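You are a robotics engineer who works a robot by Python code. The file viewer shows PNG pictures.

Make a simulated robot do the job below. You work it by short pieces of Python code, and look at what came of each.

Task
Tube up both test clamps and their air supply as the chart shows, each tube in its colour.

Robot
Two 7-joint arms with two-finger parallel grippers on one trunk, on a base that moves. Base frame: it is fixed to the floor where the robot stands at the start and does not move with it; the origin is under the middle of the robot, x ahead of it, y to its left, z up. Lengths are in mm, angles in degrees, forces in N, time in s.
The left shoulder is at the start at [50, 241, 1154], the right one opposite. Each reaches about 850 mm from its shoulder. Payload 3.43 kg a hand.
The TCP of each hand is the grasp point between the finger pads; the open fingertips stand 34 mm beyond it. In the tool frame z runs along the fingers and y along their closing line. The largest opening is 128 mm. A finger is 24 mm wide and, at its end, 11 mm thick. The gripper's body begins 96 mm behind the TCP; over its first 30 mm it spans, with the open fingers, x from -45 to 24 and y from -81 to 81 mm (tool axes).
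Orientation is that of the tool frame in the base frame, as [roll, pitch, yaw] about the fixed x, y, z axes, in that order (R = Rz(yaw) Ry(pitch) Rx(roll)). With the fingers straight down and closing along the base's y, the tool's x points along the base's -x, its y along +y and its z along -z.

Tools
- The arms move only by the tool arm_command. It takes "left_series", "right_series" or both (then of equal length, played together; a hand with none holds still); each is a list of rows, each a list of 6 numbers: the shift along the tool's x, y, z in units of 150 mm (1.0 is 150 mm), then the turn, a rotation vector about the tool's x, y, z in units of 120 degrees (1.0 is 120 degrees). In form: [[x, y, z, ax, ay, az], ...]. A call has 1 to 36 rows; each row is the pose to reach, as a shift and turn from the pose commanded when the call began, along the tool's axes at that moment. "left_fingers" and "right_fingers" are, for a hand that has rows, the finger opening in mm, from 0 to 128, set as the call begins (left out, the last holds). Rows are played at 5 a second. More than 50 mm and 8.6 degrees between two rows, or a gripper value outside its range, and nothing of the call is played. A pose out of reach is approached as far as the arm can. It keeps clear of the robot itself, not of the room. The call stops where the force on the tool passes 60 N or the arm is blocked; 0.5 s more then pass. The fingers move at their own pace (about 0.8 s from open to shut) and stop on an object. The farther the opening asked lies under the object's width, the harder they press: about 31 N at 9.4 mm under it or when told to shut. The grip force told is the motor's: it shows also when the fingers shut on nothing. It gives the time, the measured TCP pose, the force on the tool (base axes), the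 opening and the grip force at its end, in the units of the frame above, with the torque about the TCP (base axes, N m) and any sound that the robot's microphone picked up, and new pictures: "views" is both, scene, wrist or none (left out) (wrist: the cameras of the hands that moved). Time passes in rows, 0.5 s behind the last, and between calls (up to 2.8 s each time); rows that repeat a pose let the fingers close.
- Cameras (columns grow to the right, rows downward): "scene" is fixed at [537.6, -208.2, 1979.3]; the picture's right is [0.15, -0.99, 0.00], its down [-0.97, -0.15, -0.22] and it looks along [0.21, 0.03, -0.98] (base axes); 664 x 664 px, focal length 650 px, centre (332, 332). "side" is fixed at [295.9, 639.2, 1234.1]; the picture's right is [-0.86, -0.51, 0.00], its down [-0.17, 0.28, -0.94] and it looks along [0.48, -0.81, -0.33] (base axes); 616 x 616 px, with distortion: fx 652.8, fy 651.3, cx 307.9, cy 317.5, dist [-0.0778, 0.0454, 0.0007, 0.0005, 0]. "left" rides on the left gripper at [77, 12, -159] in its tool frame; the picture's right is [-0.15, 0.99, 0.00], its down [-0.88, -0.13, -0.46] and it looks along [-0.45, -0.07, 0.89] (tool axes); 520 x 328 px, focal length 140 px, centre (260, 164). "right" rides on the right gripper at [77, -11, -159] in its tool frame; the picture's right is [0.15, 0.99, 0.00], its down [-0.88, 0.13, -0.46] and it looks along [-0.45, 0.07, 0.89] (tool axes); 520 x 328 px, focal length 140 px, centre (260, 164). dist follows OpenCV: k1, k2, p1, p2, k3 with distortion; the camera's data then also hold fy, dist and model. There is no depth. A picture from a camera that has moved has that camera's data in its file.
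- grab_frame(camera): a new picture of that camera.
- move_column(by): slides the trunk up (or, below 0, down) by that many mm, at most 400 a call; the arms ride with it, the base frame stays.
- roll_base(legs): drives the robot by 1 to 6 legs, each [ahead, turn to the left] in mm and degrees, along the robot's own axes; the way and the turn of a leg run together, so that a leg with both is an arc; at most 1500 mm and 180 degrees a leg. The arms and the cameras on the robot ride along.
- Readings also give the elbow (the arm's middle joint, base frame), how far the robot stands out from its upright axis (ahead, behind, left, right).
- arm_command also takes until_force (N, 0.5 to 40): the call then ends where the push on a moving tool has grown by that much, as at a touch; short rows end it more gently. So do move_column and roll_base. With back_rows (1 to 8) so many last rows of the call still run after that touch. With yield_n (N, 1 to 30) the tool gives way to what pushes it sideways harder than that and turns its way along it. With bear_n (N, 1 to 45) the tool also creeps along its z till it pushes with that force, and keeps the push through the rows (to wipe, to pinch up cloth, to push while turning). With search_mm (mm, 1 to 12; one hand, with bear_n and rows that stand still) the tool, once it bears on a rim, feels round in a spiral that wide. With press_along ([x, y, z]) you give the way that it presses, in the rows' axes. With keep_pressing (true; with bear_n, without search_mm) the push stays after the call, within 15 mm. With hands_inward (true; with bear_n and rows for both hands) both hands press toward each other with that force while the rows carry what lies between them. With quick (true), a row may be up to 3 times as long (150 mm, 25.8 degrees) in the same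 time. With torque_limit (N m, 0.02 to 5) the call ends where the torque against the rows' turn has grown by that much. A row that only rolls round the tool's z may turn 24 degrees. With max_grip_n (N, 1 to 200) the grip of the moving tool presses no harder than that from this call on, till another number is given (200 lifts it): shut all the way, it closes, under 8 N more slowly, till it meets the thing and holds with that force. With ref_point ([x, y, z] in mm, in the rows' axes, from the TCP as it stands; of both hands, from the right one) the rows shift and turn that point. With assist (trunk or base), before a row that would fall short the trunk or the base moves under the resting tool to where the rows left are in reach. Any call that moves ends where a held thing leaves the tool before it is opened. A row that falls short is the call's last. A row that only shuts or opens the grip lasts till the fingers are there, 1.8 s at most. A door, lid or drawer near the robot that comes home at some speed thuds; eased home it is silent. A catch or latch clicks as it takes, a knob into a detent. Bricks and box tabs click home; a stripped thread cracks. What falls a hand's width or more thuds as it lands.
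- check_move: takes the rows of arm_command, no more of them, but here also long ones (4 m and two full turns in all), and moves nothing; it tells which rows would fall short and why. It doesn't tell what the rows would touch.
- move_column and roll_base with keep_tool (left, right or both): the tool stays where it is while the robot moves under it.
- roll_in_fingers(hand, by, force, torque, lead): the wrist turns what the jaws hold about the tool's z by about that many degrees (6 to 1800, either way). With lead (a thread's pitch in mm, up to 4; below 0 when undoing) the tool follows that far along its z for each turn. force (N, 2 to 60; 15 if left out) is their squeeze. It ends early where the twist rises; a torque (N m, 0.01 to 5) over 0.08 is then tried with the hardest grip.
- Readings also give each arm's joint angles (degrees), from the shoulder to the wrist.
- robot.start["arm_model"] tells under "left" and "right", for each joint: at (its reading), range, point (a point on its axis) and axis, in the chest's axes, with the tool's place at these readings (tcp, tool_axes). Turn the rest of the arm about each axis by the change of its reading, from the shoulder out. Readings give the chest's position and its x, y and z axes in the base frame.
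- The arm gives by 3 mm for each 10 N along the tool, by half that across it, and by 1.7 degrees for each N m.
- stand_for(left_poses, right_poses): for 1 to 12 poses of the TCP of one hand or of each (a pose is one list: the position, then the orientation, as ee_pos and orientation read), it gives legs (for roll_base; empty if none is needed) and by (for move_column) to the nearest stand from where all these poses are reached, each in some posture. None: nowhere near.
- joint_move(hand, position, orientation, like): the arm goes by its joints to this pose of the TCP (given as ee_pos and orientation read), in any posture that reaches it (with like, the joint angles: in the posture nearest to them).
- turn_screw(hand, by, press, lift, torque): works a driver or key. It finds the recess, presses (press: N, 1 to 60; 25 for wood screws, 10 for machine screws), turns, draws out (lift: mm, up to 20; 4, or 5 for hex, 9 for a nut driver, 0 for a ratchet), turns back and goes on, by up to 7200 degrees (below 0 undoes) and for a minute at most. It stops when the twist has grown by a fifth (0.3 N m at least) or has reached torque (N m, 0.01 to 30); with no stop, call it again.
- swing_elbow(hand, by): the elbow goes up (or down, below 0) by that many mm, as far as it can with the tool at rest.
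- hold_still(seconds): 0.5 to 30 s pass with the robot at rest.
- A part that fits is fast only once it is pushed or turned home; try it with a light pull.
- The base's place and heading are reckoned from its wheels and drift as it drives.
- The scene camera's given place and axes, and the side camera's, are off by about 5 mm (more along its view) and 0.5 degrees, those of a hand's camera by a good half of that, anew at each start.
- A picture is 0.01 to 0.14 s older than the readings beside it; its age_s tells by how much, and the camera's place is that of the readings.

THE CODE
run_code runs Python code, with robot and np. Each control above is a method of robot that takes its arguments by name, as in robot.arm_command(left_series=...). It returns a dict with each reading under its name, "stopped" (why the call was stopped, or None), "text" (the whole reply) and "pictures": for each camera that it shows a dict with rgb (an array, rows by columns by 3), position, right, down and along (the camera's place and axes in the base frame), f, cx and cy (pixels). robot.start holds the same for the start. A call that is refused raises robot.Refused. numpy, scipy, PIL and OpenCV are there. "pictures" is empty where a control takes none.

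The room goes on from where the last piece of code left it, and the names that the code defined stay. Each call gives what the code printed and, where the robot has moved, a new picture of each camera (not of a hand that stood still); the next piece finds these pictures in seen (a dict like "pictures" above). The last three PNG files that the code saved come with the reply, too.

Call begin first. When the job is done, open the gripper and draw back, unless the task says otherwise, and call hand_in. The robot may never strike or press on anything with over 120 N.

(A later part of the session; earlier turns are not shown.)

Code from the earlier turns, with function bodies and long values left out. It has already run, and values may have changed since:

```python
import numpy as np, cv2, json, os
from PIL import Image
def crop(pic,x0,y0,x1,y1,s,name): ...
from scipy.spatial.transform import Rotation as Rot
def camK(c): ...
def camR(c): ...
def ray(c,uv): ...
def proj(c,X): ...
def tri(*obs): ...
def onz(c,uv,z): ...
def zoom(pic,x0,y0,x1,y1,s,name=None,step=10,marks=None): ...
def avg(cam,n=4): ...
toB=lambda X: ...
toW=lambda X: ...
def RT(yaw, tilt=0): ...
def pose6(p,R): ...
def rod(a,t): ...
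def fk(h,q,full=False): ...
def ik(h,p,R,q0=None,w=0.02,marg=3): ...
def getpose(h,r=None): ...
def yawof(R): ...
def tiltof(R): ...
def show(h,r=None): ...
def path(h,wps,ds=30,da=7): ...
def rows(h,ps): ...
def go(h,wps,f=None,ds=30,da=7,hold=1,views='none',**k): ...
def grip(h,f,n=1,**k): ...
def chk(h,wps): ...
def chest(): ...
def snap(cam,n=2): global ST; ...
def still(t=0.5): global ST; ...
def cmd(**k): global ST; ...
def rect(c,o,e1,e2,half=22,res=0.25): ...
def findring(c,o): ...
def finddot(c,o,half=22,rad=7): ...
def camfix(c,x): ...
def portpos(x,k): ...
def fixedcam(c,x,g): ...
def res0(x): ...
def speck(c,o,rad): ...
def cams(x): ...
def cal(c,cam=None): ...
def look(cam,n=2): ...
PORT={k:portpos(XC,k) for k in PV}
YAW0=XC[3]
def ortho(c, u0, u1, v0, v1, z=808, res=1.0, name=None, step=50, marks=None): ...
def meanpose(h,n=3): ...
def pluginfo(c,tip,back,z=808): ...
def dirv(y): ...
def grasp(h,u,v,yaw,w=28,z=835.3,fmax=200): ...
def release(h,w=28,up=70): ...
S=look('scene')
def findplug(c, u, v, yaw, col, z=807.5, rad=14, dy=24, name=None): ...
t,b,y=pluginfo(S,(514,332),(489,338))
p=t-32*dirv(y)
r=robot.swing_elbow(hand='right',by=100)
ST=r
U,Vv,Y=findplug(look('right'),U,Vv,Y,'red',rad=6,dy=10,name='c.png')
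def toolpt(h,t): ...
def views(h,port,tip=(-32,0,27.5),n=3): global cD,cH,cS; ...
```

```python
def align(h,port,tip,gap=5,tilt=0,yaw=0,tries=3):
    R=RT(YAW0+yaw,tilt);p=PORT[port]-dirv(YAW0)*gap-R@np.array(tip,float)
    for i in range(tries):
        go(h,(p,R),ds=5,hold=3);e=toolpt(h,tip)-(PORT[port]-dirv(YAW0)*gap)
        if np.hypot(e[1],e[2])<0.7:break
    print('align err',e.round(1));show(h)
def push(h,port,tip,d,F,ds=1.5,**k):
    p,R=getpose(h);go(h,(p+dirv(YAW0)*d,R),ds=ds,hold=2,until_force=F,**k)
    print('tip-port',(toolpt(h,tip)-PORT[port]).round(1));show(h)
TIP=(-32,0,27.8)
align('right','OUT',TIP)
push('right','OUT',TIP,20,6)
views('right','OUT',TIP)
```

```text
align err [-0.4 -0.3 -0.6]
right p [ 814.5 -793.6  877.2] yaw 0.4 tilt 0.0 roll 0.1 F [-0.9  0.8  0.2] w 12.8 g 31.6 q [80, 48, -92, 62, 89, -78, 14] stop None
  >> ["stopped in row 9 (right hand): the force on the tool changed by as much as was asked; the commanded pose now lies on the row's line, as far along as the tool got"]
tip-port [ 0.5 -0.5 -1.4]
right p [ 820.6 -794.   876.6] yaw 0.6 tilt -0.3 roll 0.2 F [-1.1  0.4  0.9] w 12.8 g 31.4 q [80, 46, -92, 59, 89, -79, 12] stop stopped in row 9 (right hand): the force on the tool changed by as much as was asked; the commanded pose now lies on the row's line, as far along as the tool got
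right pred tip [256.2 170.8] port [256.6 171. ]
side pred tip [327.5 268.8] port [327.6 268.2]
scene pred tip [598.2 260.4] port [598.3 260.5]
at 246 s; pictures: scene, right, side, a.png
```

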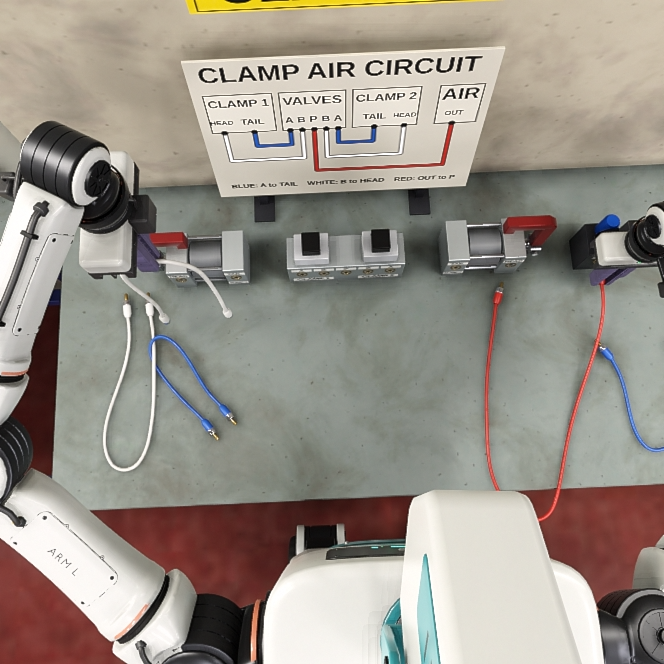

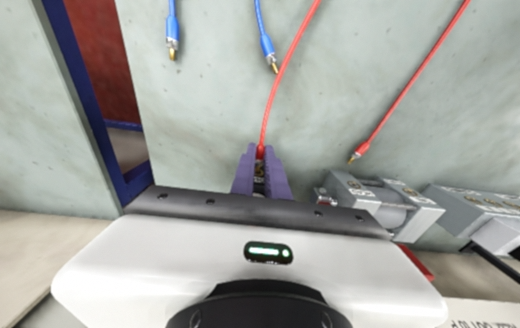

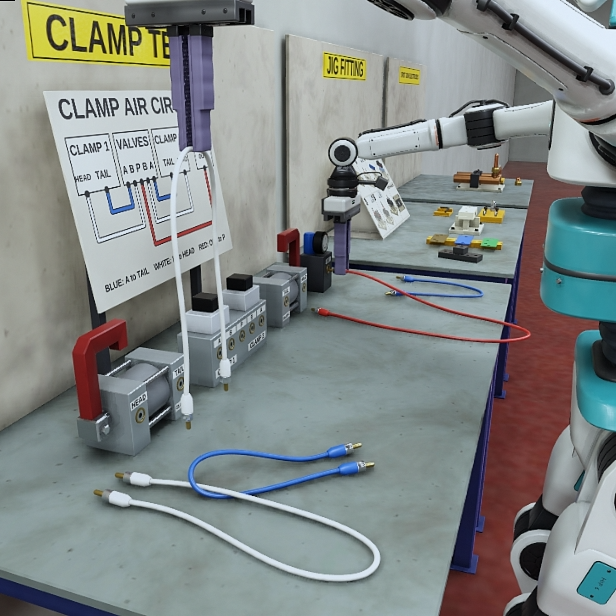

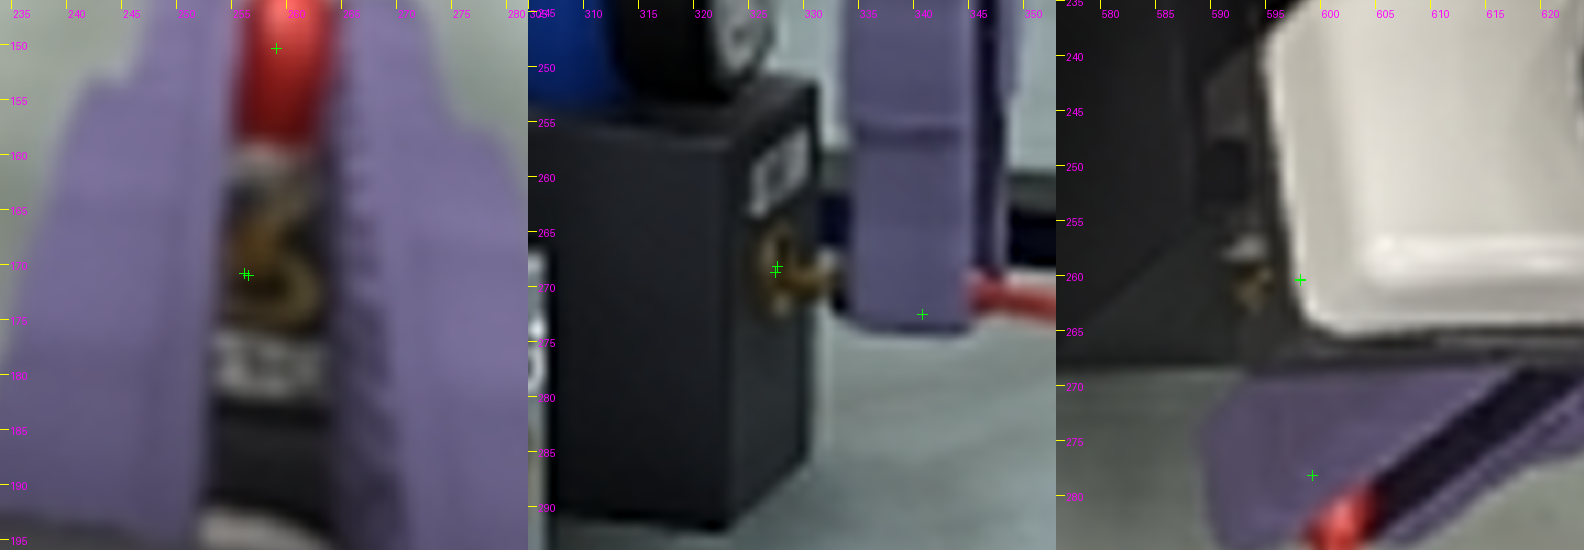

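```python
TIP=(-32,-0.7,28.3)
align('right','OUT',TIP,gap=3)
push('right','OUT',TIP,19,6,ds=1)
views('right','OUT',TIP)
```

```text
align err [ 1.4 -0.1 -0.1]
right p [ 818.2 -792.9  878.2] yaw 0.7 tilt 0.1 roll 0.1 F [ 0.  -0.8  0. ] w 12.8 g 30.8 q [80, 47, -92, 62, 88, -78, 14] stop None
  >> ["stopped in row 15 (right hand): the force on the tool changed by as much as was asked; the commanded pose now lies on the row's line, as far along as the tool got"]
tip-port [ 8.1 -2.4  0.6]
right p [ 828.1 -795.   879.1] yaw 0.4 tilt -0.2 roll -0.0 F [-1.4 -0.3 -0.4] w 12.8 g 31.0 q [80, 45, -91, 57, 88, -79, 12] stop stopped in row 15 (right hand): the force on the tool changed by as much as was asked; the commanded pose now lies on the row's line, as far along as the tool got
right pred tip [253.8 171.2] port [256.  166.7]
side pred tip [324.6 267.4] port [327.6 268.2]
scene pred tip [599.1 256.1] port [598.3 260.5]
at 250 s; pictures: scene, right, side, a.png
```

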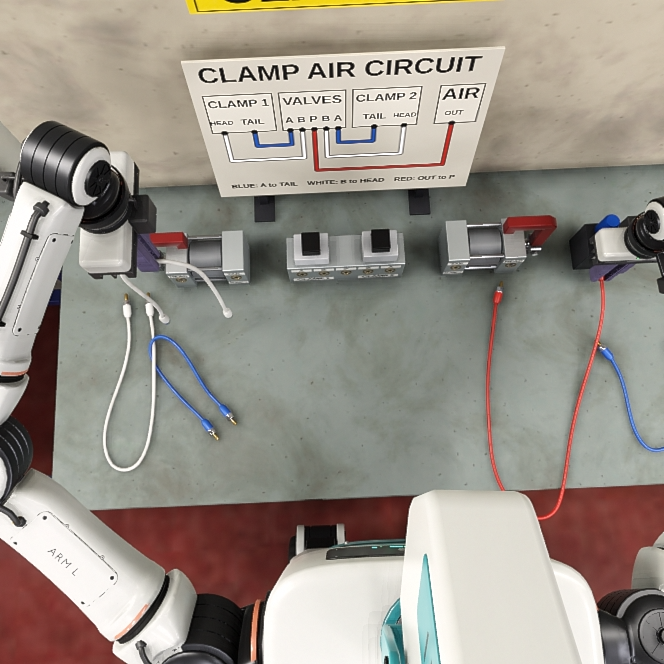

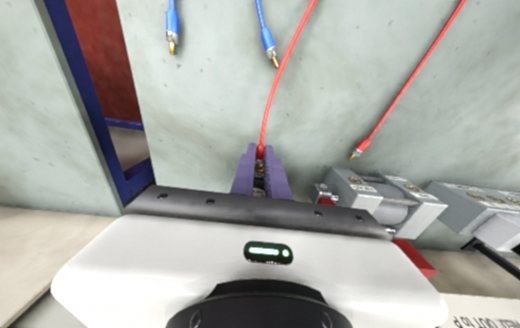

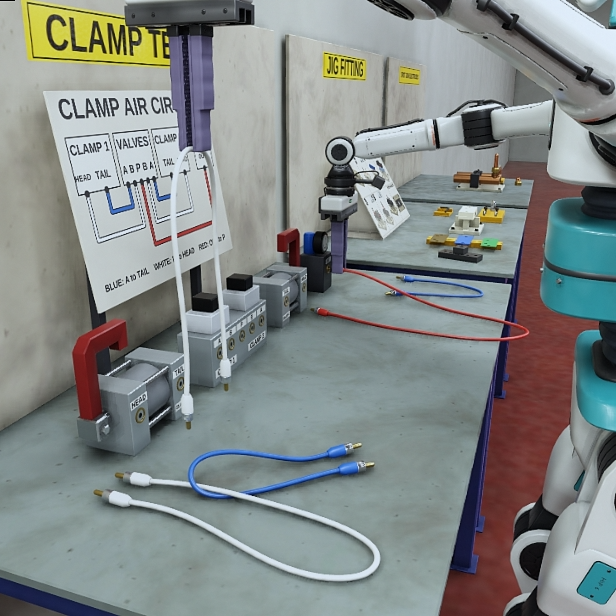

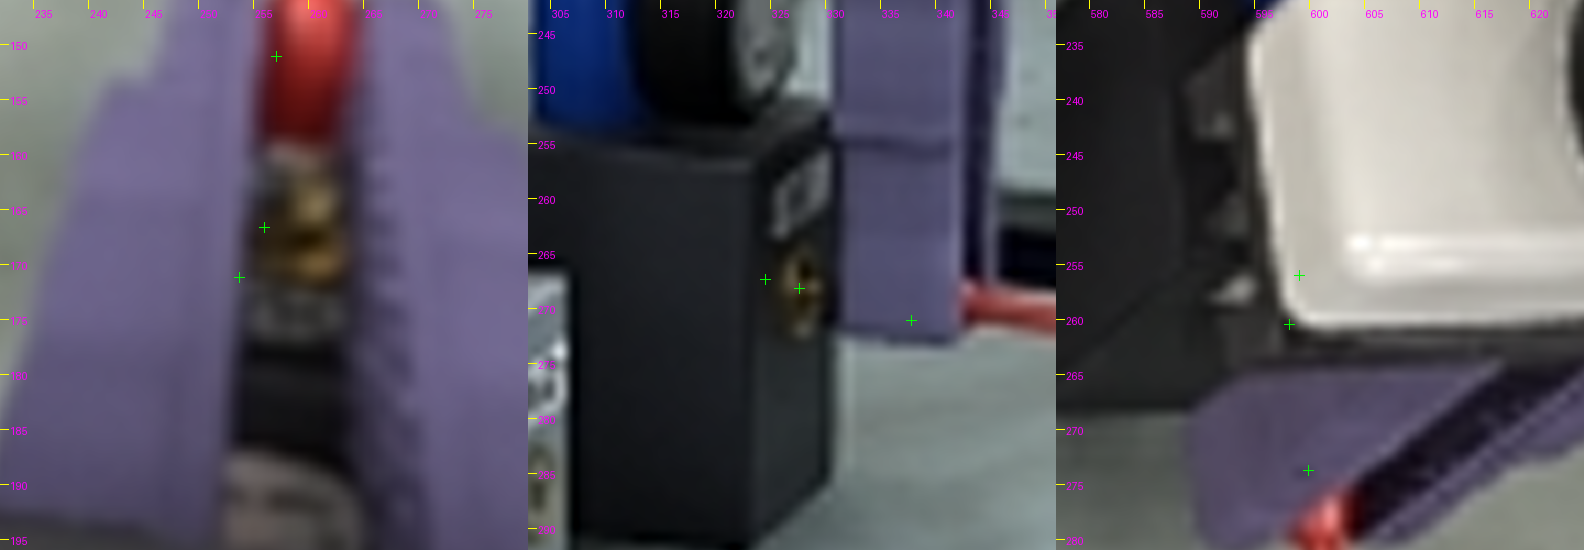

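```python
push('right','OUT',TIP,12,20,ds=1)
views('right','OUT',TIP)
```

```text
>> ['heard: snap']
tip-port [13.8  0.4  0.3]
right p [ 834.1 -792.2  879. ] yaw 0.4 tilt -0.7 roll -0.0 F [-16.1   0.9   4.9] w 12.8 g 30.5 q [80, 42, -91, 52, 89, -80, 10] stop None
right pred tip [256.3 171.8] port [257.4 163.9]
side pred tip [321.8 267.6] port [327.6 268.2]
scene pred tip [597.1 253.2] port [598.3 260.5]
at 254 s; pictures: scene, right, side, a.png
```

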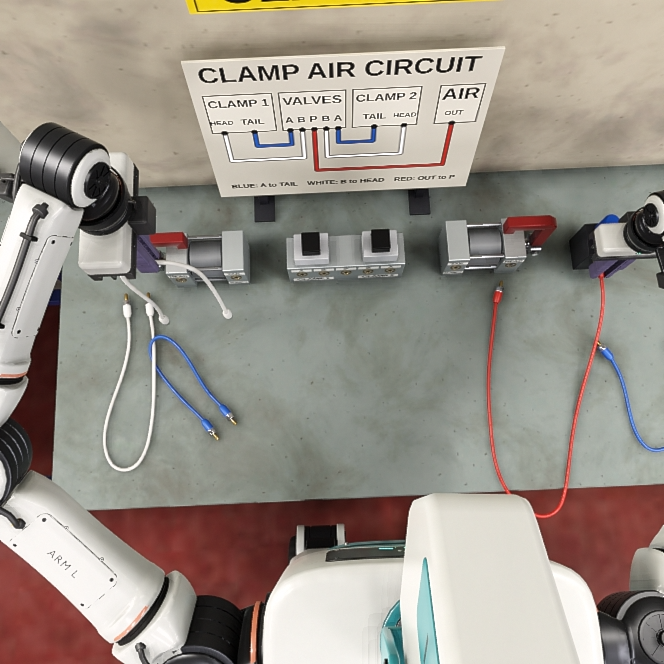

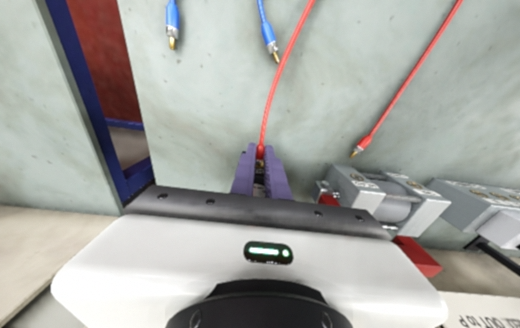

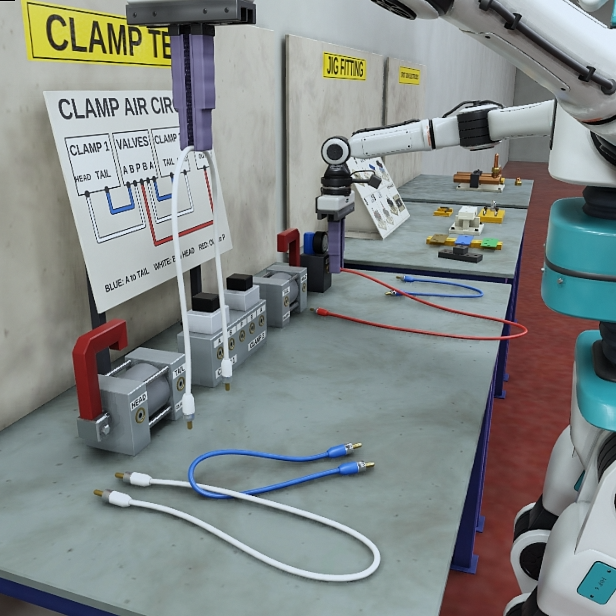

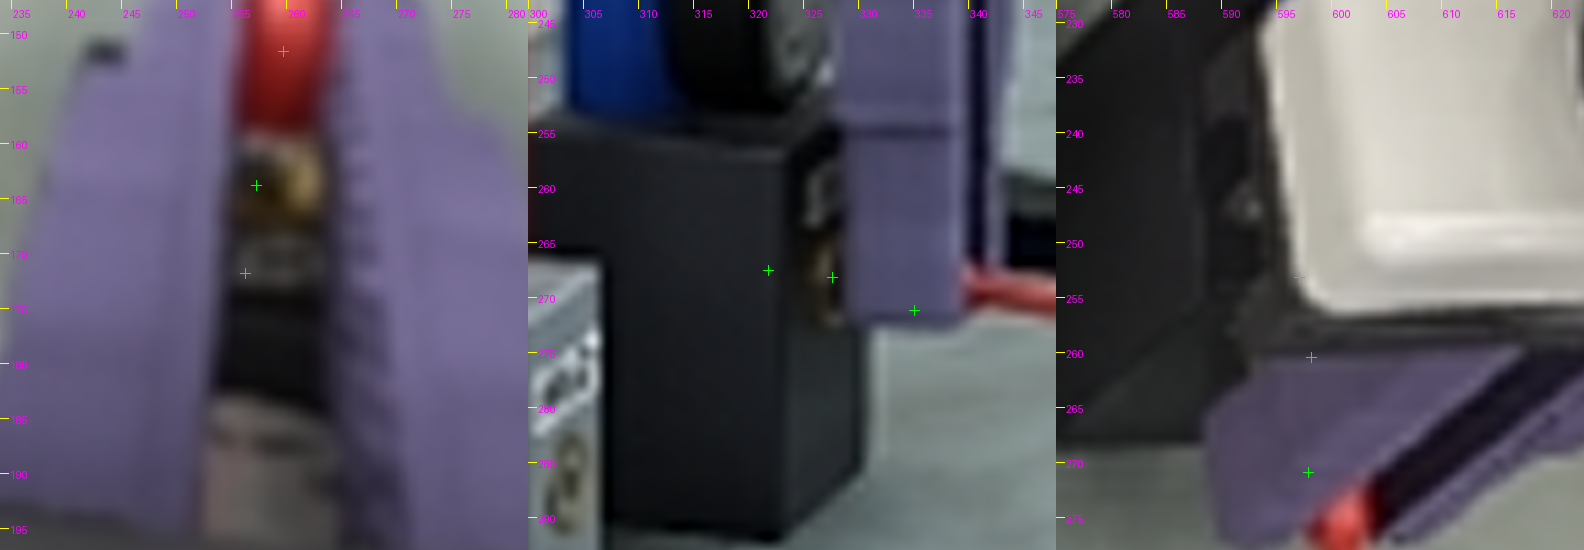

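```python
def F(h):return toB(ST[h+'_ft_force'])
def tug(h,port,tip,Fp=3.0):
    for i in range(10):
        f=F(h)[0]
        if f>Fp:break
        d=np.clip((Fp+.8-f)*0.22,0.6,3.5)
        p,R=getpose(h);go(h,(p-dirv(YAW0)*d,R),ds=2,hold=3)
        e=toolpt(h,tip)-PORT[port];print('  depth %.1f'%e[0],F(h).round(1))
        if e[0]<10:print('CAME OUT?');return False
    return F(h)[0]>Fp
print(tug('right','OUT',TIP));print(ST['robot x, y, heading'],ST['chest position'])
```

```text
depth 13.9 [-9.1  0.3  0.2]
  depth 13.9 [-2.1 -0.9  0.5]
  depth 13.9 [ 2.6 -0.9  0.3]
  depth 13.9 [ 3.2 -0.7 -0.3]
True
[326.9, -334.7, 10.9] [327.8, -333.2, 1214.2]
at 258 s; pictures: scene, side
```

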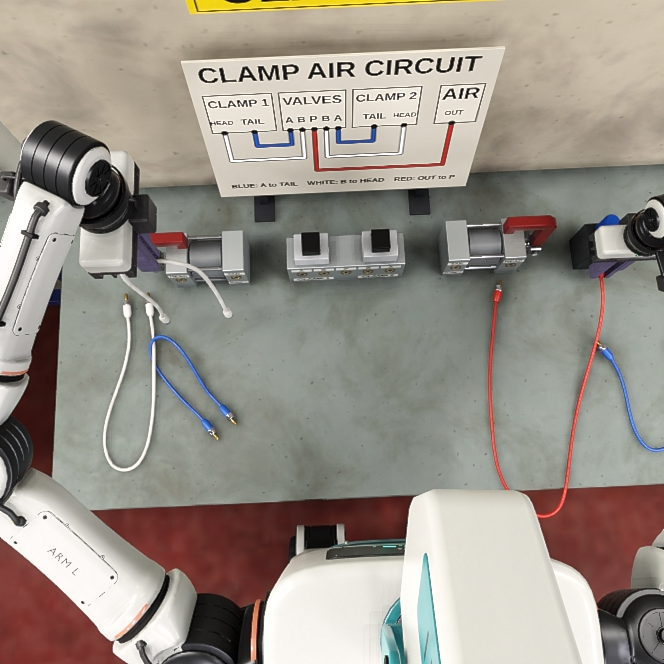

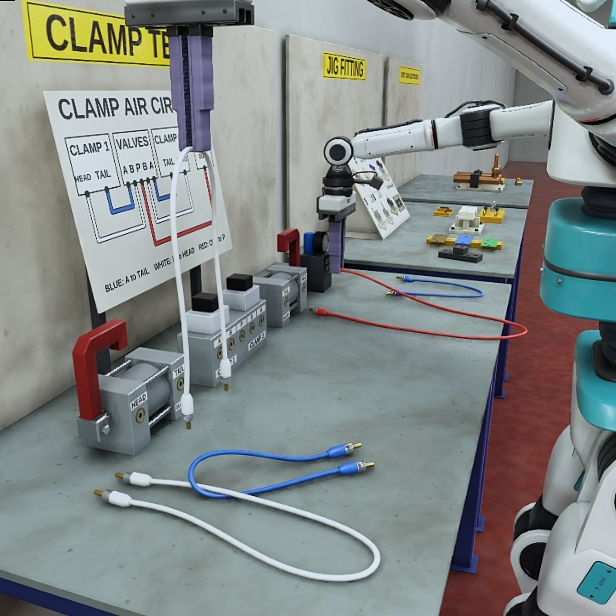

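```python
def letgo(h,w=24):
    grip(h,w,n=3);p,R=getpose(h);go(h,[(p+[-4,0,8],R),(p+[-10,0,25],R),(p+[-50,0,70],R)],ds=10)
letgo('right')
go('right',([720,-760,980],RT(0)),hold=2)
S=look('scene');ortho(S,430,900,-900,-200,807.5,0.6,'a.png')
zoom(look('side'),290,240,400,330,10,'b.png')
```

```text
at 263 s; pictures: scene, right, side, a.png, b.png
```

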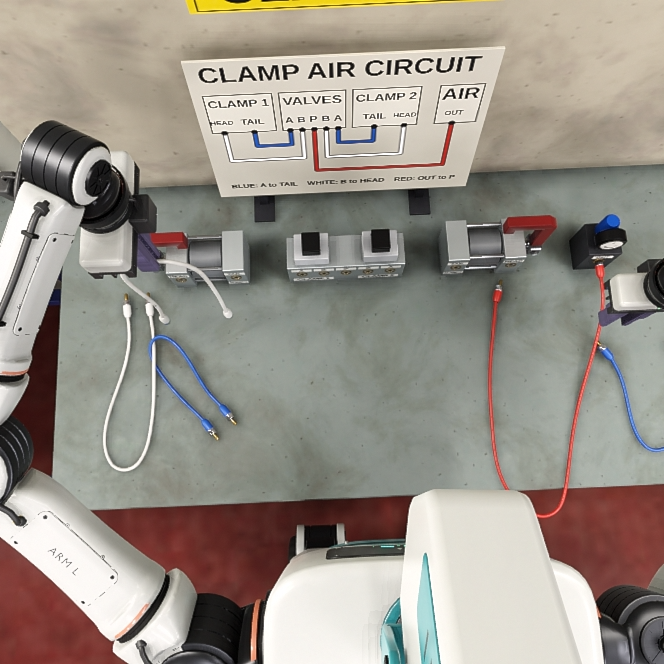

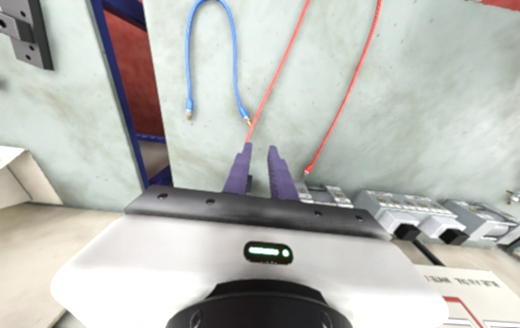

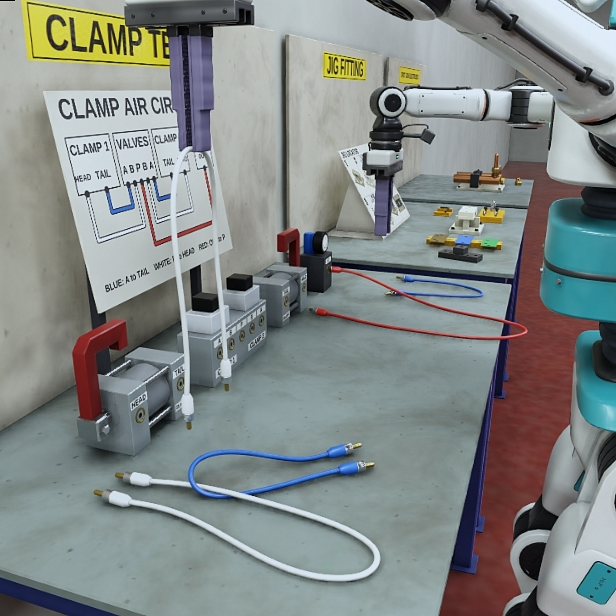

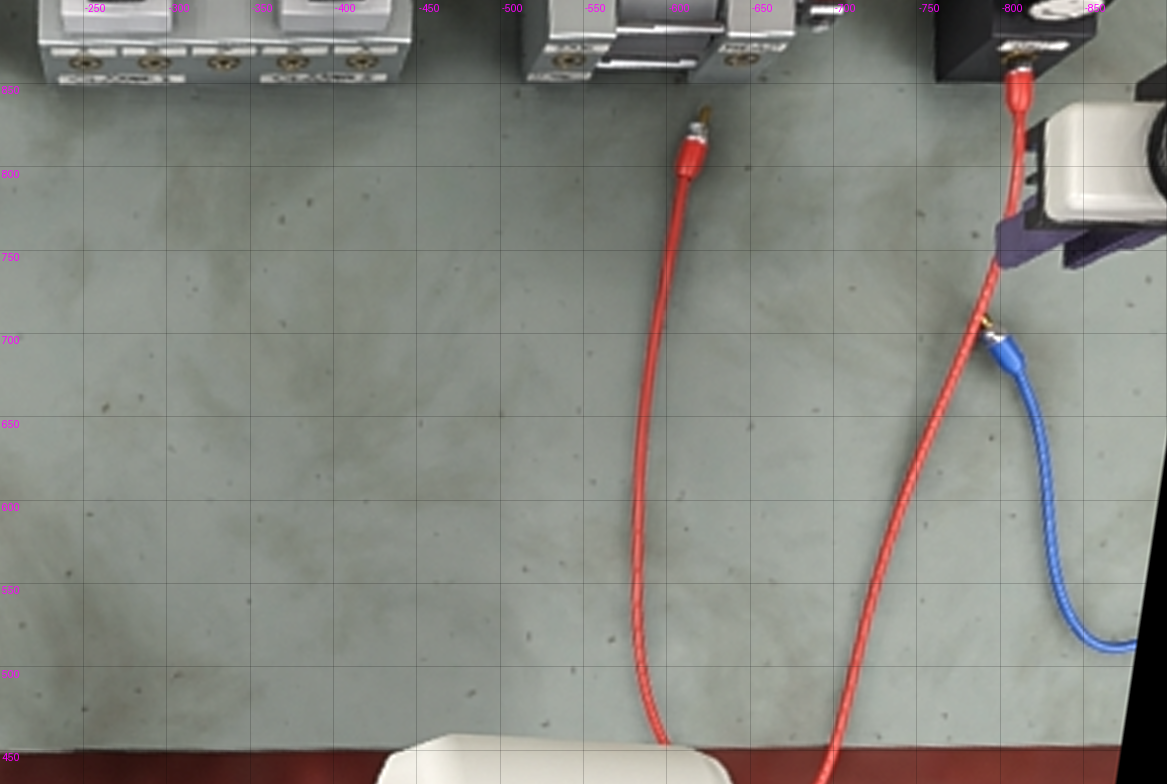

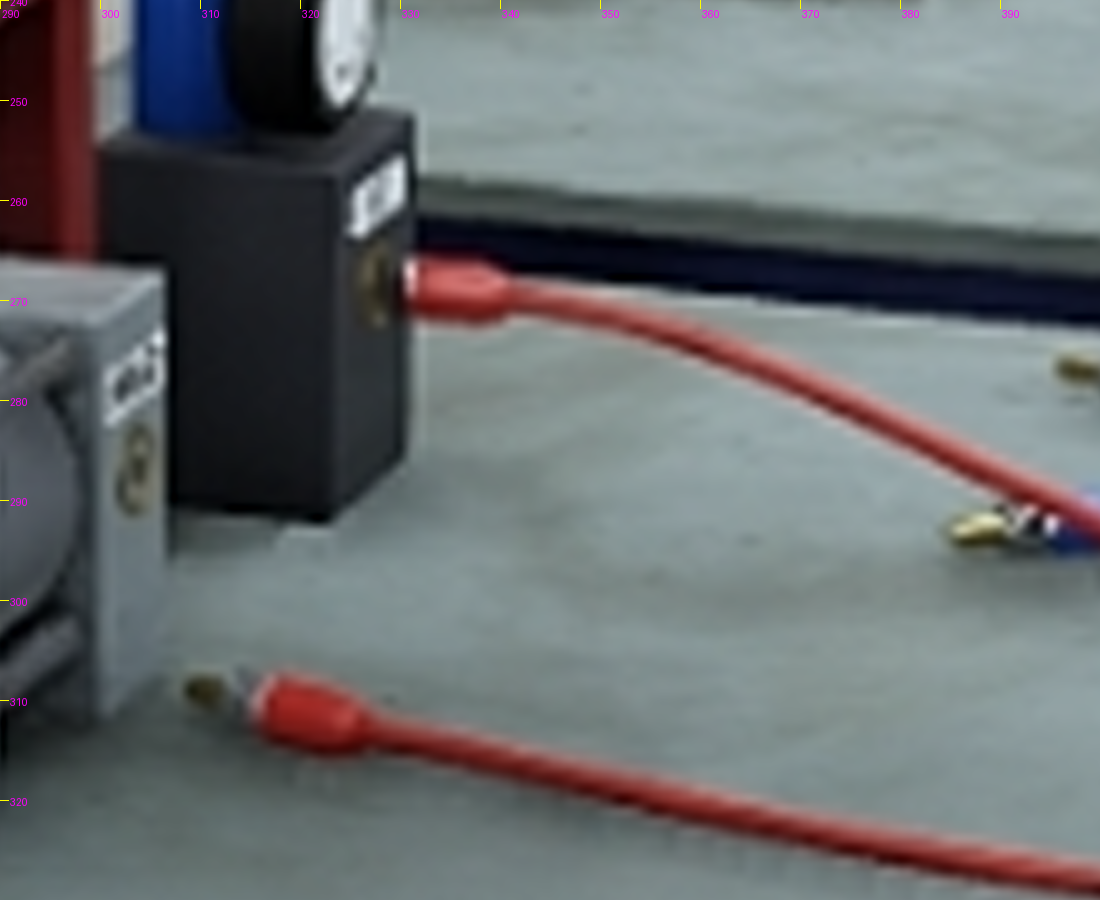

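```python
def pick(h,col,u,v,y,w=28,rad=14,hover=880,back=0):
    U,Vv,Y=findplug(S,u,v,y,col,rad=rad)
    go(h,([U,Vv,hover],RT(Y)),f=34,hold=2)
    U2,V2,Y2=findplug(look(h),U,Vv,Y,col,rad=5,dy=8,name='c.png')
    Y=(Y+Y2)/2;d=dirv(Y)*back
    grasp(h,(U+2*U2)/3-d[0],(Vv+2*V2)/3-d[1],Y,w=w)
    return getpose(h)[0],Y
p,Y=pick('right','red',805,-616,-14)
go('right',[(p+[-5,0,20],RT(Y)),([780,-580,880],RT(0)),([770,-400,880],RT(10)),([795,-333,878],RT(YAW0))],ds=15,hold=3);show('right')
views('right','P',(-32,0,28))
```

```text
plug 806.5 -615.0 yaw -18 score 1728
plug 807.5 -615.0 yaw -18 score 1684
right p [ 805.7 -615.7  834.7] yaw -18.1 tilt 0.3 roll 0.1 F [-0.6  0.5  0.2] w 27.8 g 0.0 q [76, 33, -93, 71, 82, -76, 57] stop None
right p [ 806.  -615.7  834.8] yaw -18.1 tilt -0.2 roll 0.0 F [-0.3 -0.8  0. ] w 12.8 g 31.1 q [76, 33, -93, 70, 82, -76, 57] stop None
right p [ 796.2 -332.   878.1] yaw 0.4 tilt 0.4 roll -0.0 F [-0.6 -0.5 -0.6] w 12.8 g 31.3 q [79, -10, -92, 44, 82, -82, 54] stop None
right pred tip [256.9 170.9] port [254.3 181.3]
side pred tip [252.6 337. ] port [241.7 335.4]
scene pred tip [345.4 282.8] port [345.7 272. ]
at 275 s; pictures: scene, right, side, c.png, a.png
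```

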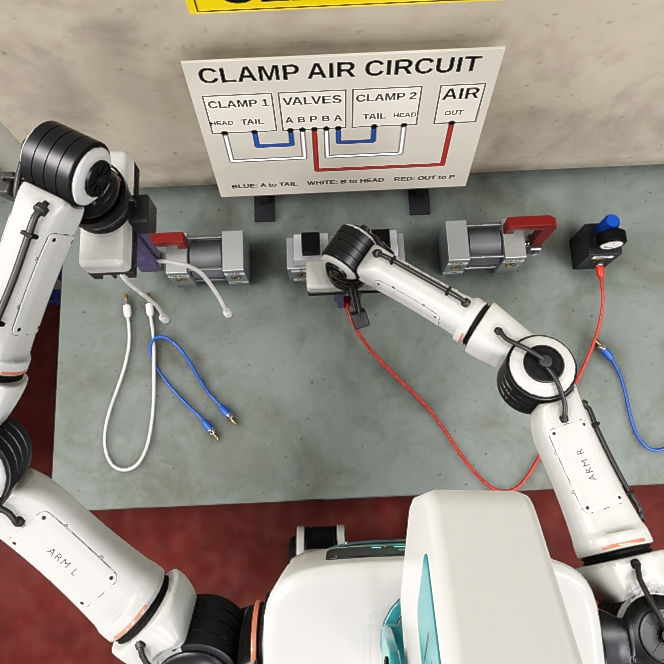

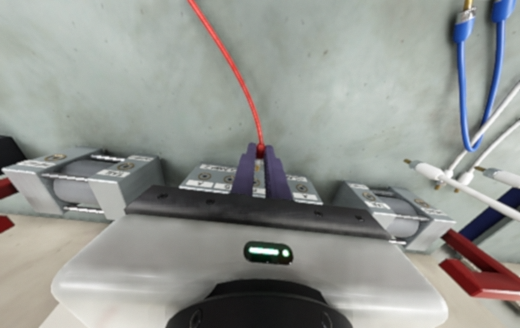

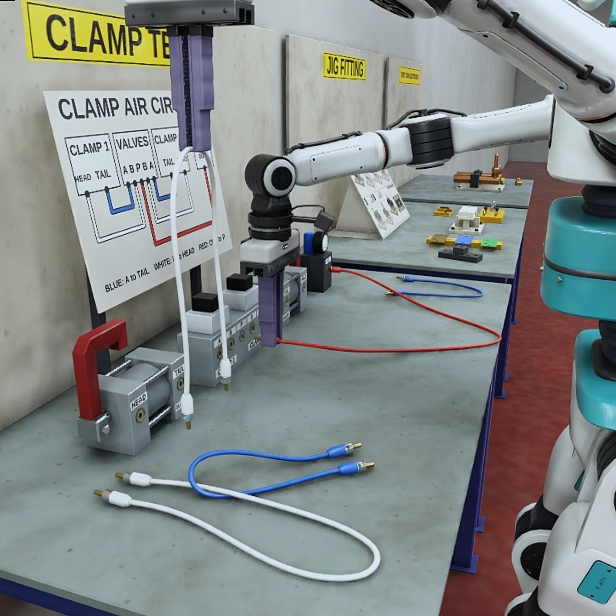

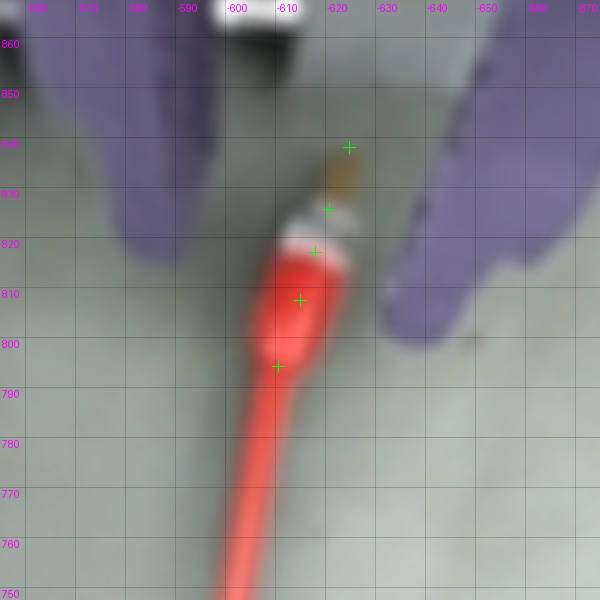

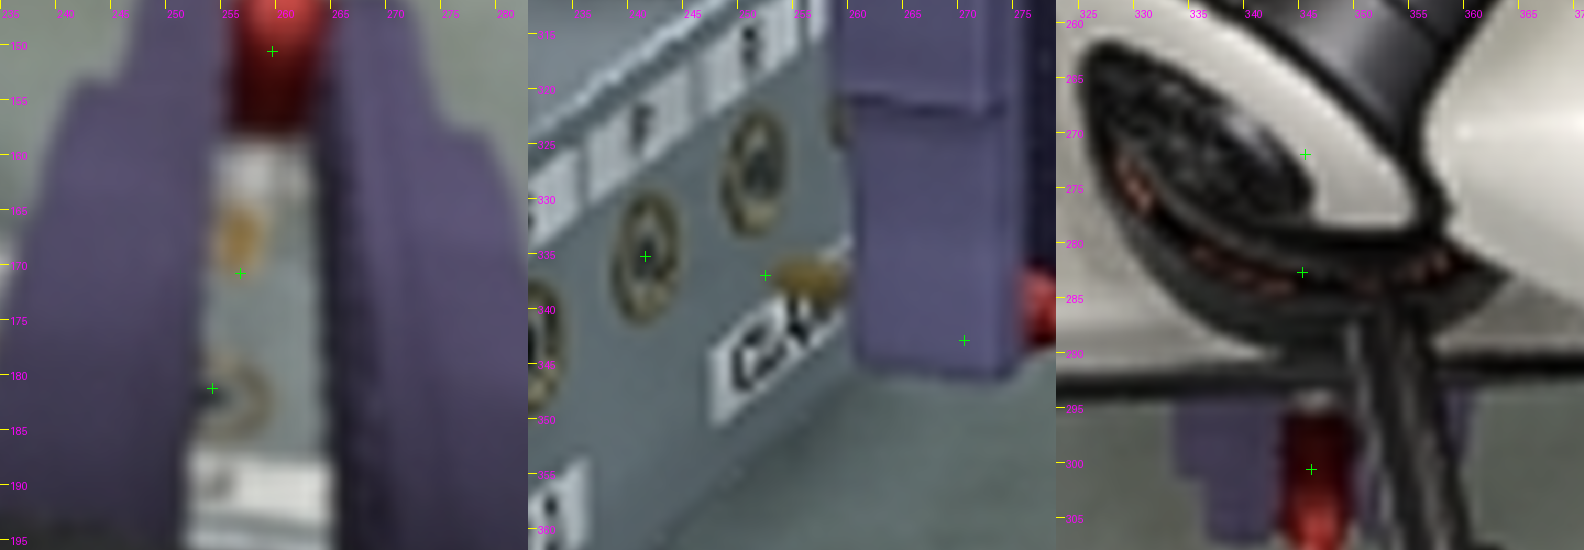

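```python
def depth(h,port,tip):return (toolpt(h,tip)-PORT[port])[0]
def insert(h,port,tip,tilt=0,yaw=0):
    align(h,port,tip,gap=4,tilt=tilt,yaw=yaw)
    push(h,port,tip,20,6,ds=1)
    if depth(h,port,tip)<4.5:print('ON RIM');return False
    return home(h,port,tip)
def home(h,port,tip):
    heard='snap' in ST['text']
    for i in range(2):
        if heard:break
        push(h,port,tip,max(2,20-depth(h,port,tip)),20,ds=1);heard|='snap' in ST['text']
    print('snap',heard)
    if not heard:return False
    ok=tug(h,port,tip);print('holds',ok);return ok
TIP=(-31,0,28.4)
ok=insert('right','P',TIP)
views('right','P',TIP)
```

```text
align err [-1.  -0.5  0.9]
right p [ 812.9 -333.6  879.4] yaw 0.0 tilt -0.1 roll -0.0 F [ 0.2  1.2 -0.6] w 12.8 g 30.9 q [79, -14, -91, 32, 83, -82, 47] stop None
  >> ["right hand out of reach, approached as far as the arm can: row 13 (row 13: the arm would meet the robot's body; short by 4.0 mm and 0.0 degrees)"]
tip-port [ 3.9  0.5 -0.6]
right p [ 821.9 -332.5  878. ] yaw 0.0 tilt -0.2 roll -0.0 F [-2.3 -0.3 -0.4] w 12.8 g 31.0 q [79, -18, -90, 25, 83, -82, 43] stop None
ON RIM
right pred tip [256.4 171.3] port [256.4 169.3]
side pred tip [239.4 335.5] port [241.7 335.4]
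scene pred tip [345.3 270.1] port [345.7 272. ]
at 282 s; pictures: scene, right, side, a.png
```

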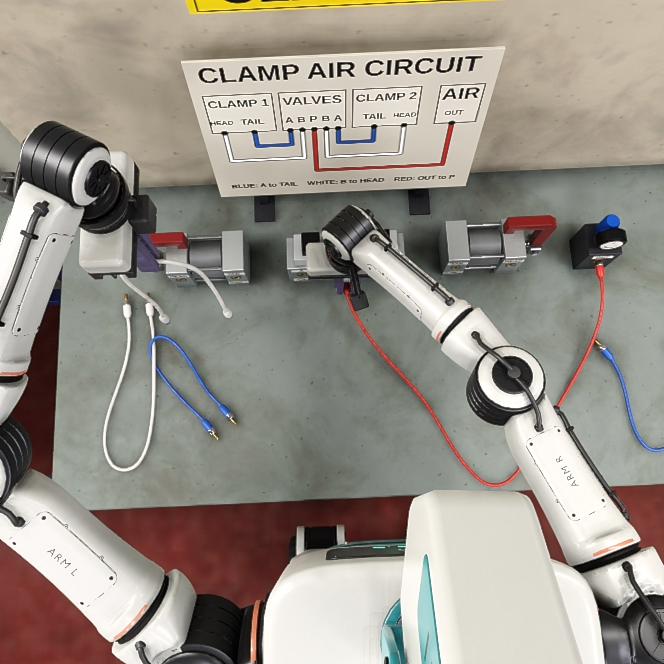

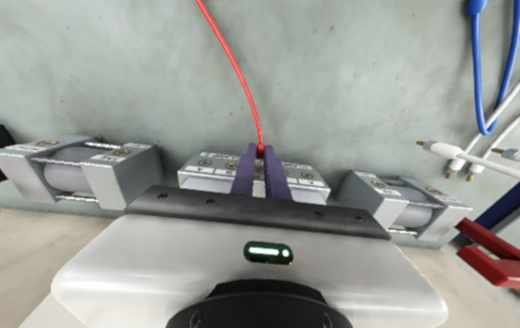

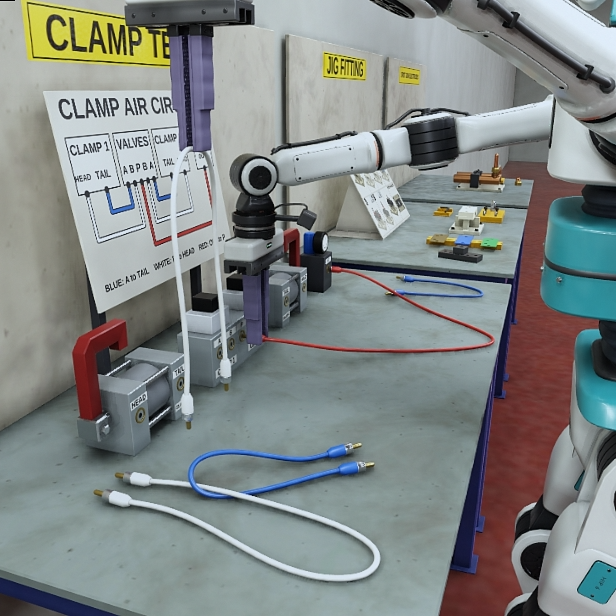

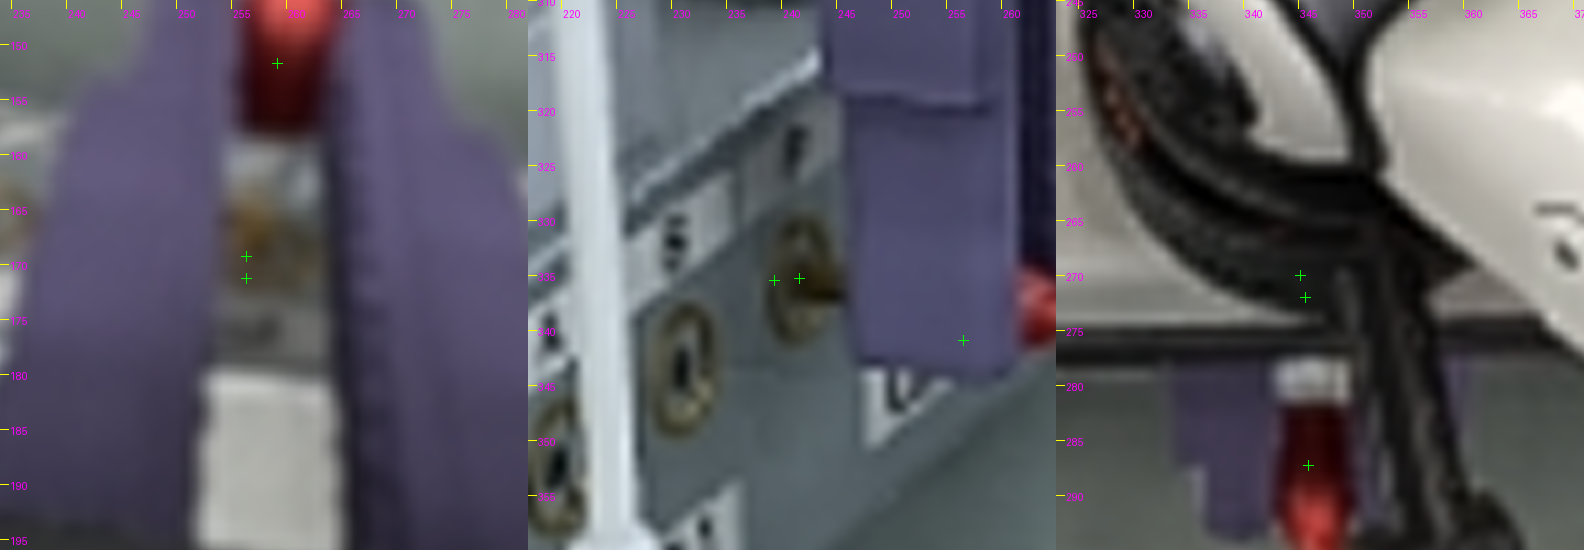

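```python
def RTR(yaw,tilt=0,roll=0):
    # roll>0: wrist leans to the right (-v) when yaw=0
    return Rot.from_euler('z',yaw,degrees=True).as_matrix()@Rot.from_euler('x',roll,degrees=True).as_matrix()@RT(0,tilt)
def align(h,port,tip,gap=5,tilt=0,yaw=0,roll=0,tries=3):
    R=RTR(YAW0+yaw,tilt,roll);p=PORT[port]-dirv(YAW0)*gap-R@np.array(tip,float)
    for i in range(tries):
        go(h,(p,R),ds=5,da=3,hold=3);e=toolpt(h,tip)-(PORT[port]-dirv(YAW0)*gap)
        if np.hypot(e[1],e[2])<0.7:break
    print('align err',e.round(1));show(h)
def insert(h,port,tip,**k):
    align(h,port,tip,gap=4,**k)
    push(h,port,tip,20,6,ds=1)
    if depth(h,port,tip)<4.5:print('ON RIM');return False
    return home(h,port,tip)
print(RTR(0,0,12)@[0,0,-1])
p,R=getpose('right');go('right',(p-[18,0,0],R),ds=3,hold=2);show('right')
TIP=(-31,0,28.8)
align('right','P',TIP,gap=14,roll=12,tries=1)
p,R=getpose('right');chk('right',(p+[36,0,0],R))
ok=insert('right','P',TIP,roll=12)
views('right','P',TIP)
```

```text
[ 0.         -0.20791169  0.9781476 ]
right p [ 804.6 -333.2  878.3] yaw 0.0 tilt -0.1 roll -0.0 F [-0.4 -0.1 -0.2] w 12.8 g 30.7 q [79, -12, -90, 38, 82, -82, 50] stop None
align err [ 0.4 -0.   0.2]
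right p [ 804.4 -339.3  878.5] yaw 0.4 tilt -0.1 roll 11.8 F [ 0.2 -0.  -0.2] w 12.8 g 31.2 q [77, 0, -87, 53, 85, -75, 51] stop None
every row is in reach
align err [ 1.   0.3 -0.1]
right p [ 814.9 -338.6  878.2] yaw 0.0 tilt 0.0 roll 11.7 F [-0.2 -0.5 -0.5] w 12.8 g 31.5 q [77, -2, -87, 48, 85, -75, 48] stop None
  >> ["stopped in row 17 (right hand): the force on the tool changed by as much as was asked; the commanded pose now lies on the row's line, as far along as the tool got"]
tip-port [ 7.8 -0.1 -0.2]
right p [ 825.9 -339.   878.3] yaw 0.1 tilt -0.4 roll 11.6 F [ 0.2 -0.4  0.7] w 12.8 g 30.9 q [77, -5, -86, 40, 86, -76, 44] stop stopped in row 17 (right hand): the force on the tool changed by as much as was asked; the commanded pose now lies on the row's line, as far along as the tool got
  >> ['heard: snap']
tip-port [13.6 -0.5  0. ]
right p [ 831.9 -339.5  878.7] yaw 0.1 tilt -0.8 roll 11.6 F [-11.7  -0.9   0.7] w 12.8 g 30.9 q [77, -7, -85, 35, 86, -76, 40] stop None
snap True
  depth 13.6 [-5.5  0.3 -0.4]
  depth 13.7 [-4.  -1.1 -1. ]
  depth 13.6 [ 0.7 -0.2  0.3]
  depth 13.6 [2.5 0.1 0. ]
  depth 13.6 [ 2.8  0.5 -0.2]
  depth 13.7 [ 5.6  1.5 -2.4]
holds True
right pred tip [256.5 170.5] port [258.  162.8]
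side pred tip [234.4 334.1] port [241.7 335.4]
scene pred tip [345.6 264.8] port [345.7 272. ]
at 301 s; pictures: scene, right, side, a.png
```

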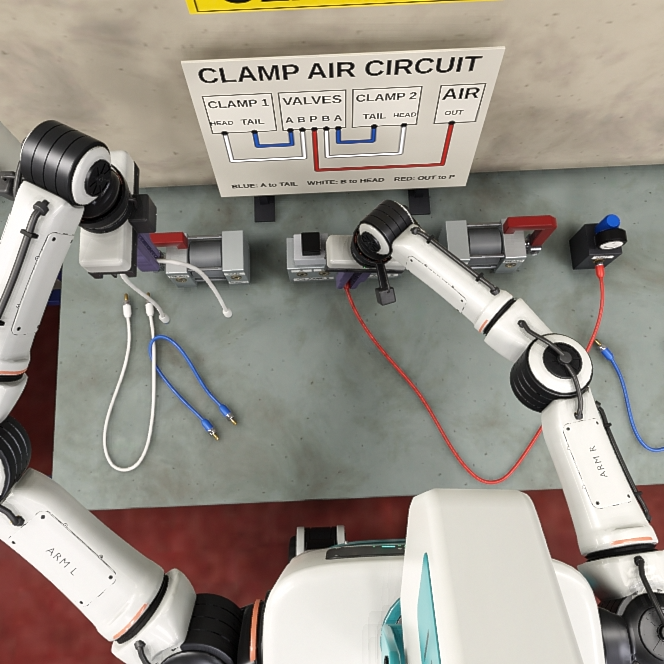

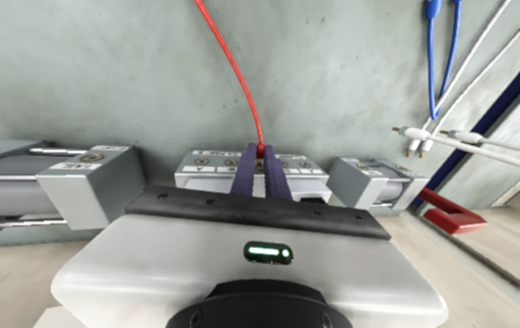

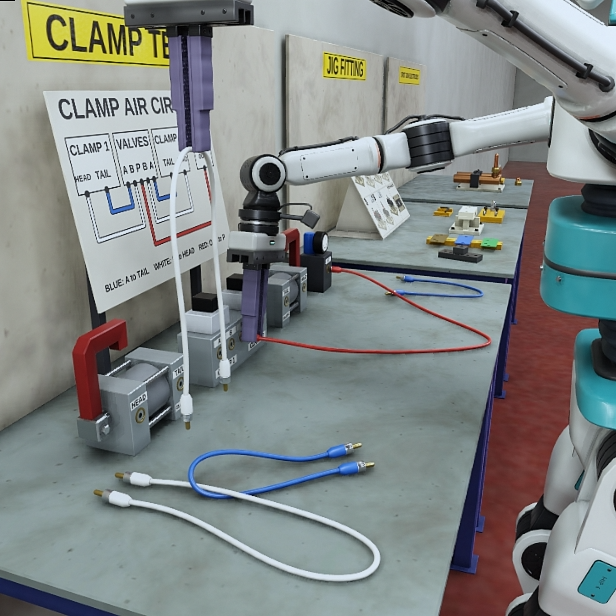

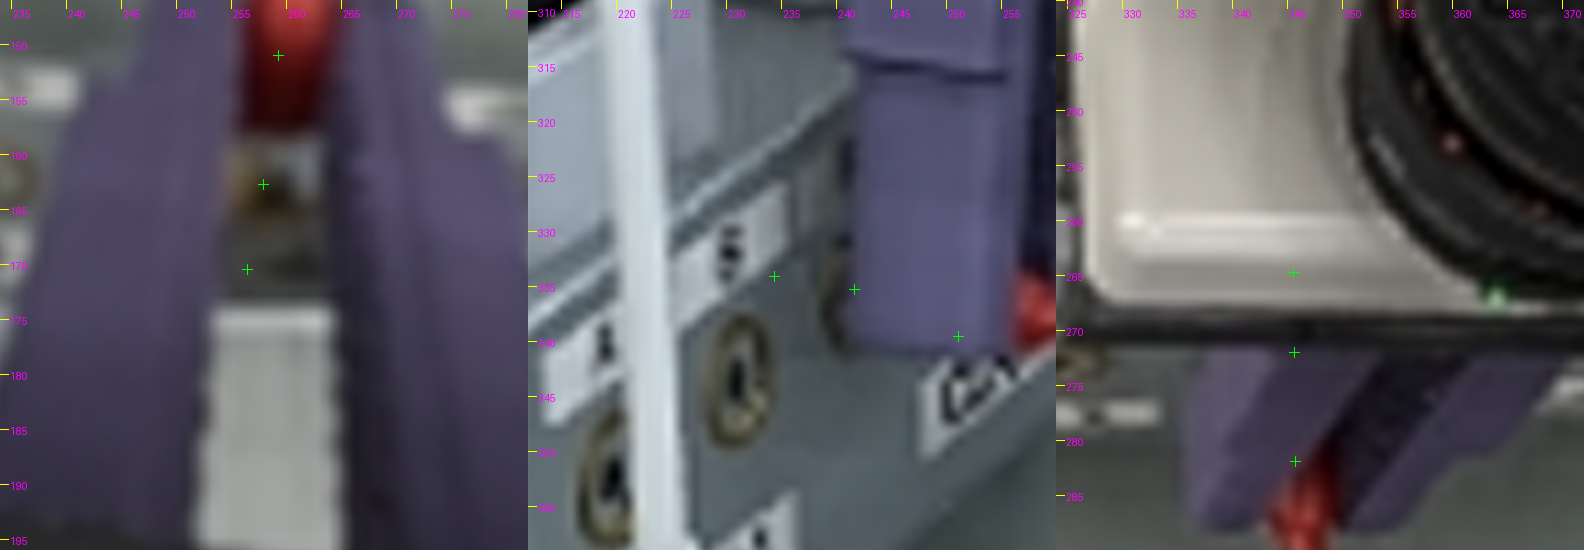

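```python
def letgo(h,w=24):
    grip(h,w,n=3);p,R=getpose(h);up=-R[:,2];go(h,[(p+[-3,0,0]+up*8,R),(p+[-8,0,0]+up*25,R),(p+[-50,0,0]+up*70,R)],ds=10)
letgo('right')
go('right',[([700,-600,1000],RT(0)),([620,-850,1000],RT(0))],hold=1);show('right')
def lean(a,R):return Rot.from_euler('y',-a,degrees=True).as_matrix()@R
wp=[([740,-200,1220],lean(10,RT(-90))),([740,-400,1220],lean(20,RT(-90))),([790,-490,1200],lean(25,RT(-90)))]
chk('left',wp+[([790,-490,1150],lean(25,RT(-90))),([560,-490,1030],RT(-90)),([490,-490,837],RT(-90))])
go('left',wp,ds=10,da=4,hold=3);show('left');still(4)
```

```text
right p [ 619.7 -849.8  999.5] yaw -0.1 tilt -0.1 roll -0.1 F [ 0.5 -1.3  0.2] w 24.0 g 0.0 q [80, 88, -78, 110, 91, -93, 22] stop None
every row is in reach
left p [ 790.1 -489.1 1201.4] yaw -90.1 tilt 0.2 roll 25.3 F [-0.   0.3 -0.3] w 5.4 g 16.9 q [121, -8, -97, 61, 99, -86, -21] stop None
at 324 s; pictures: scene, right, left, side
```

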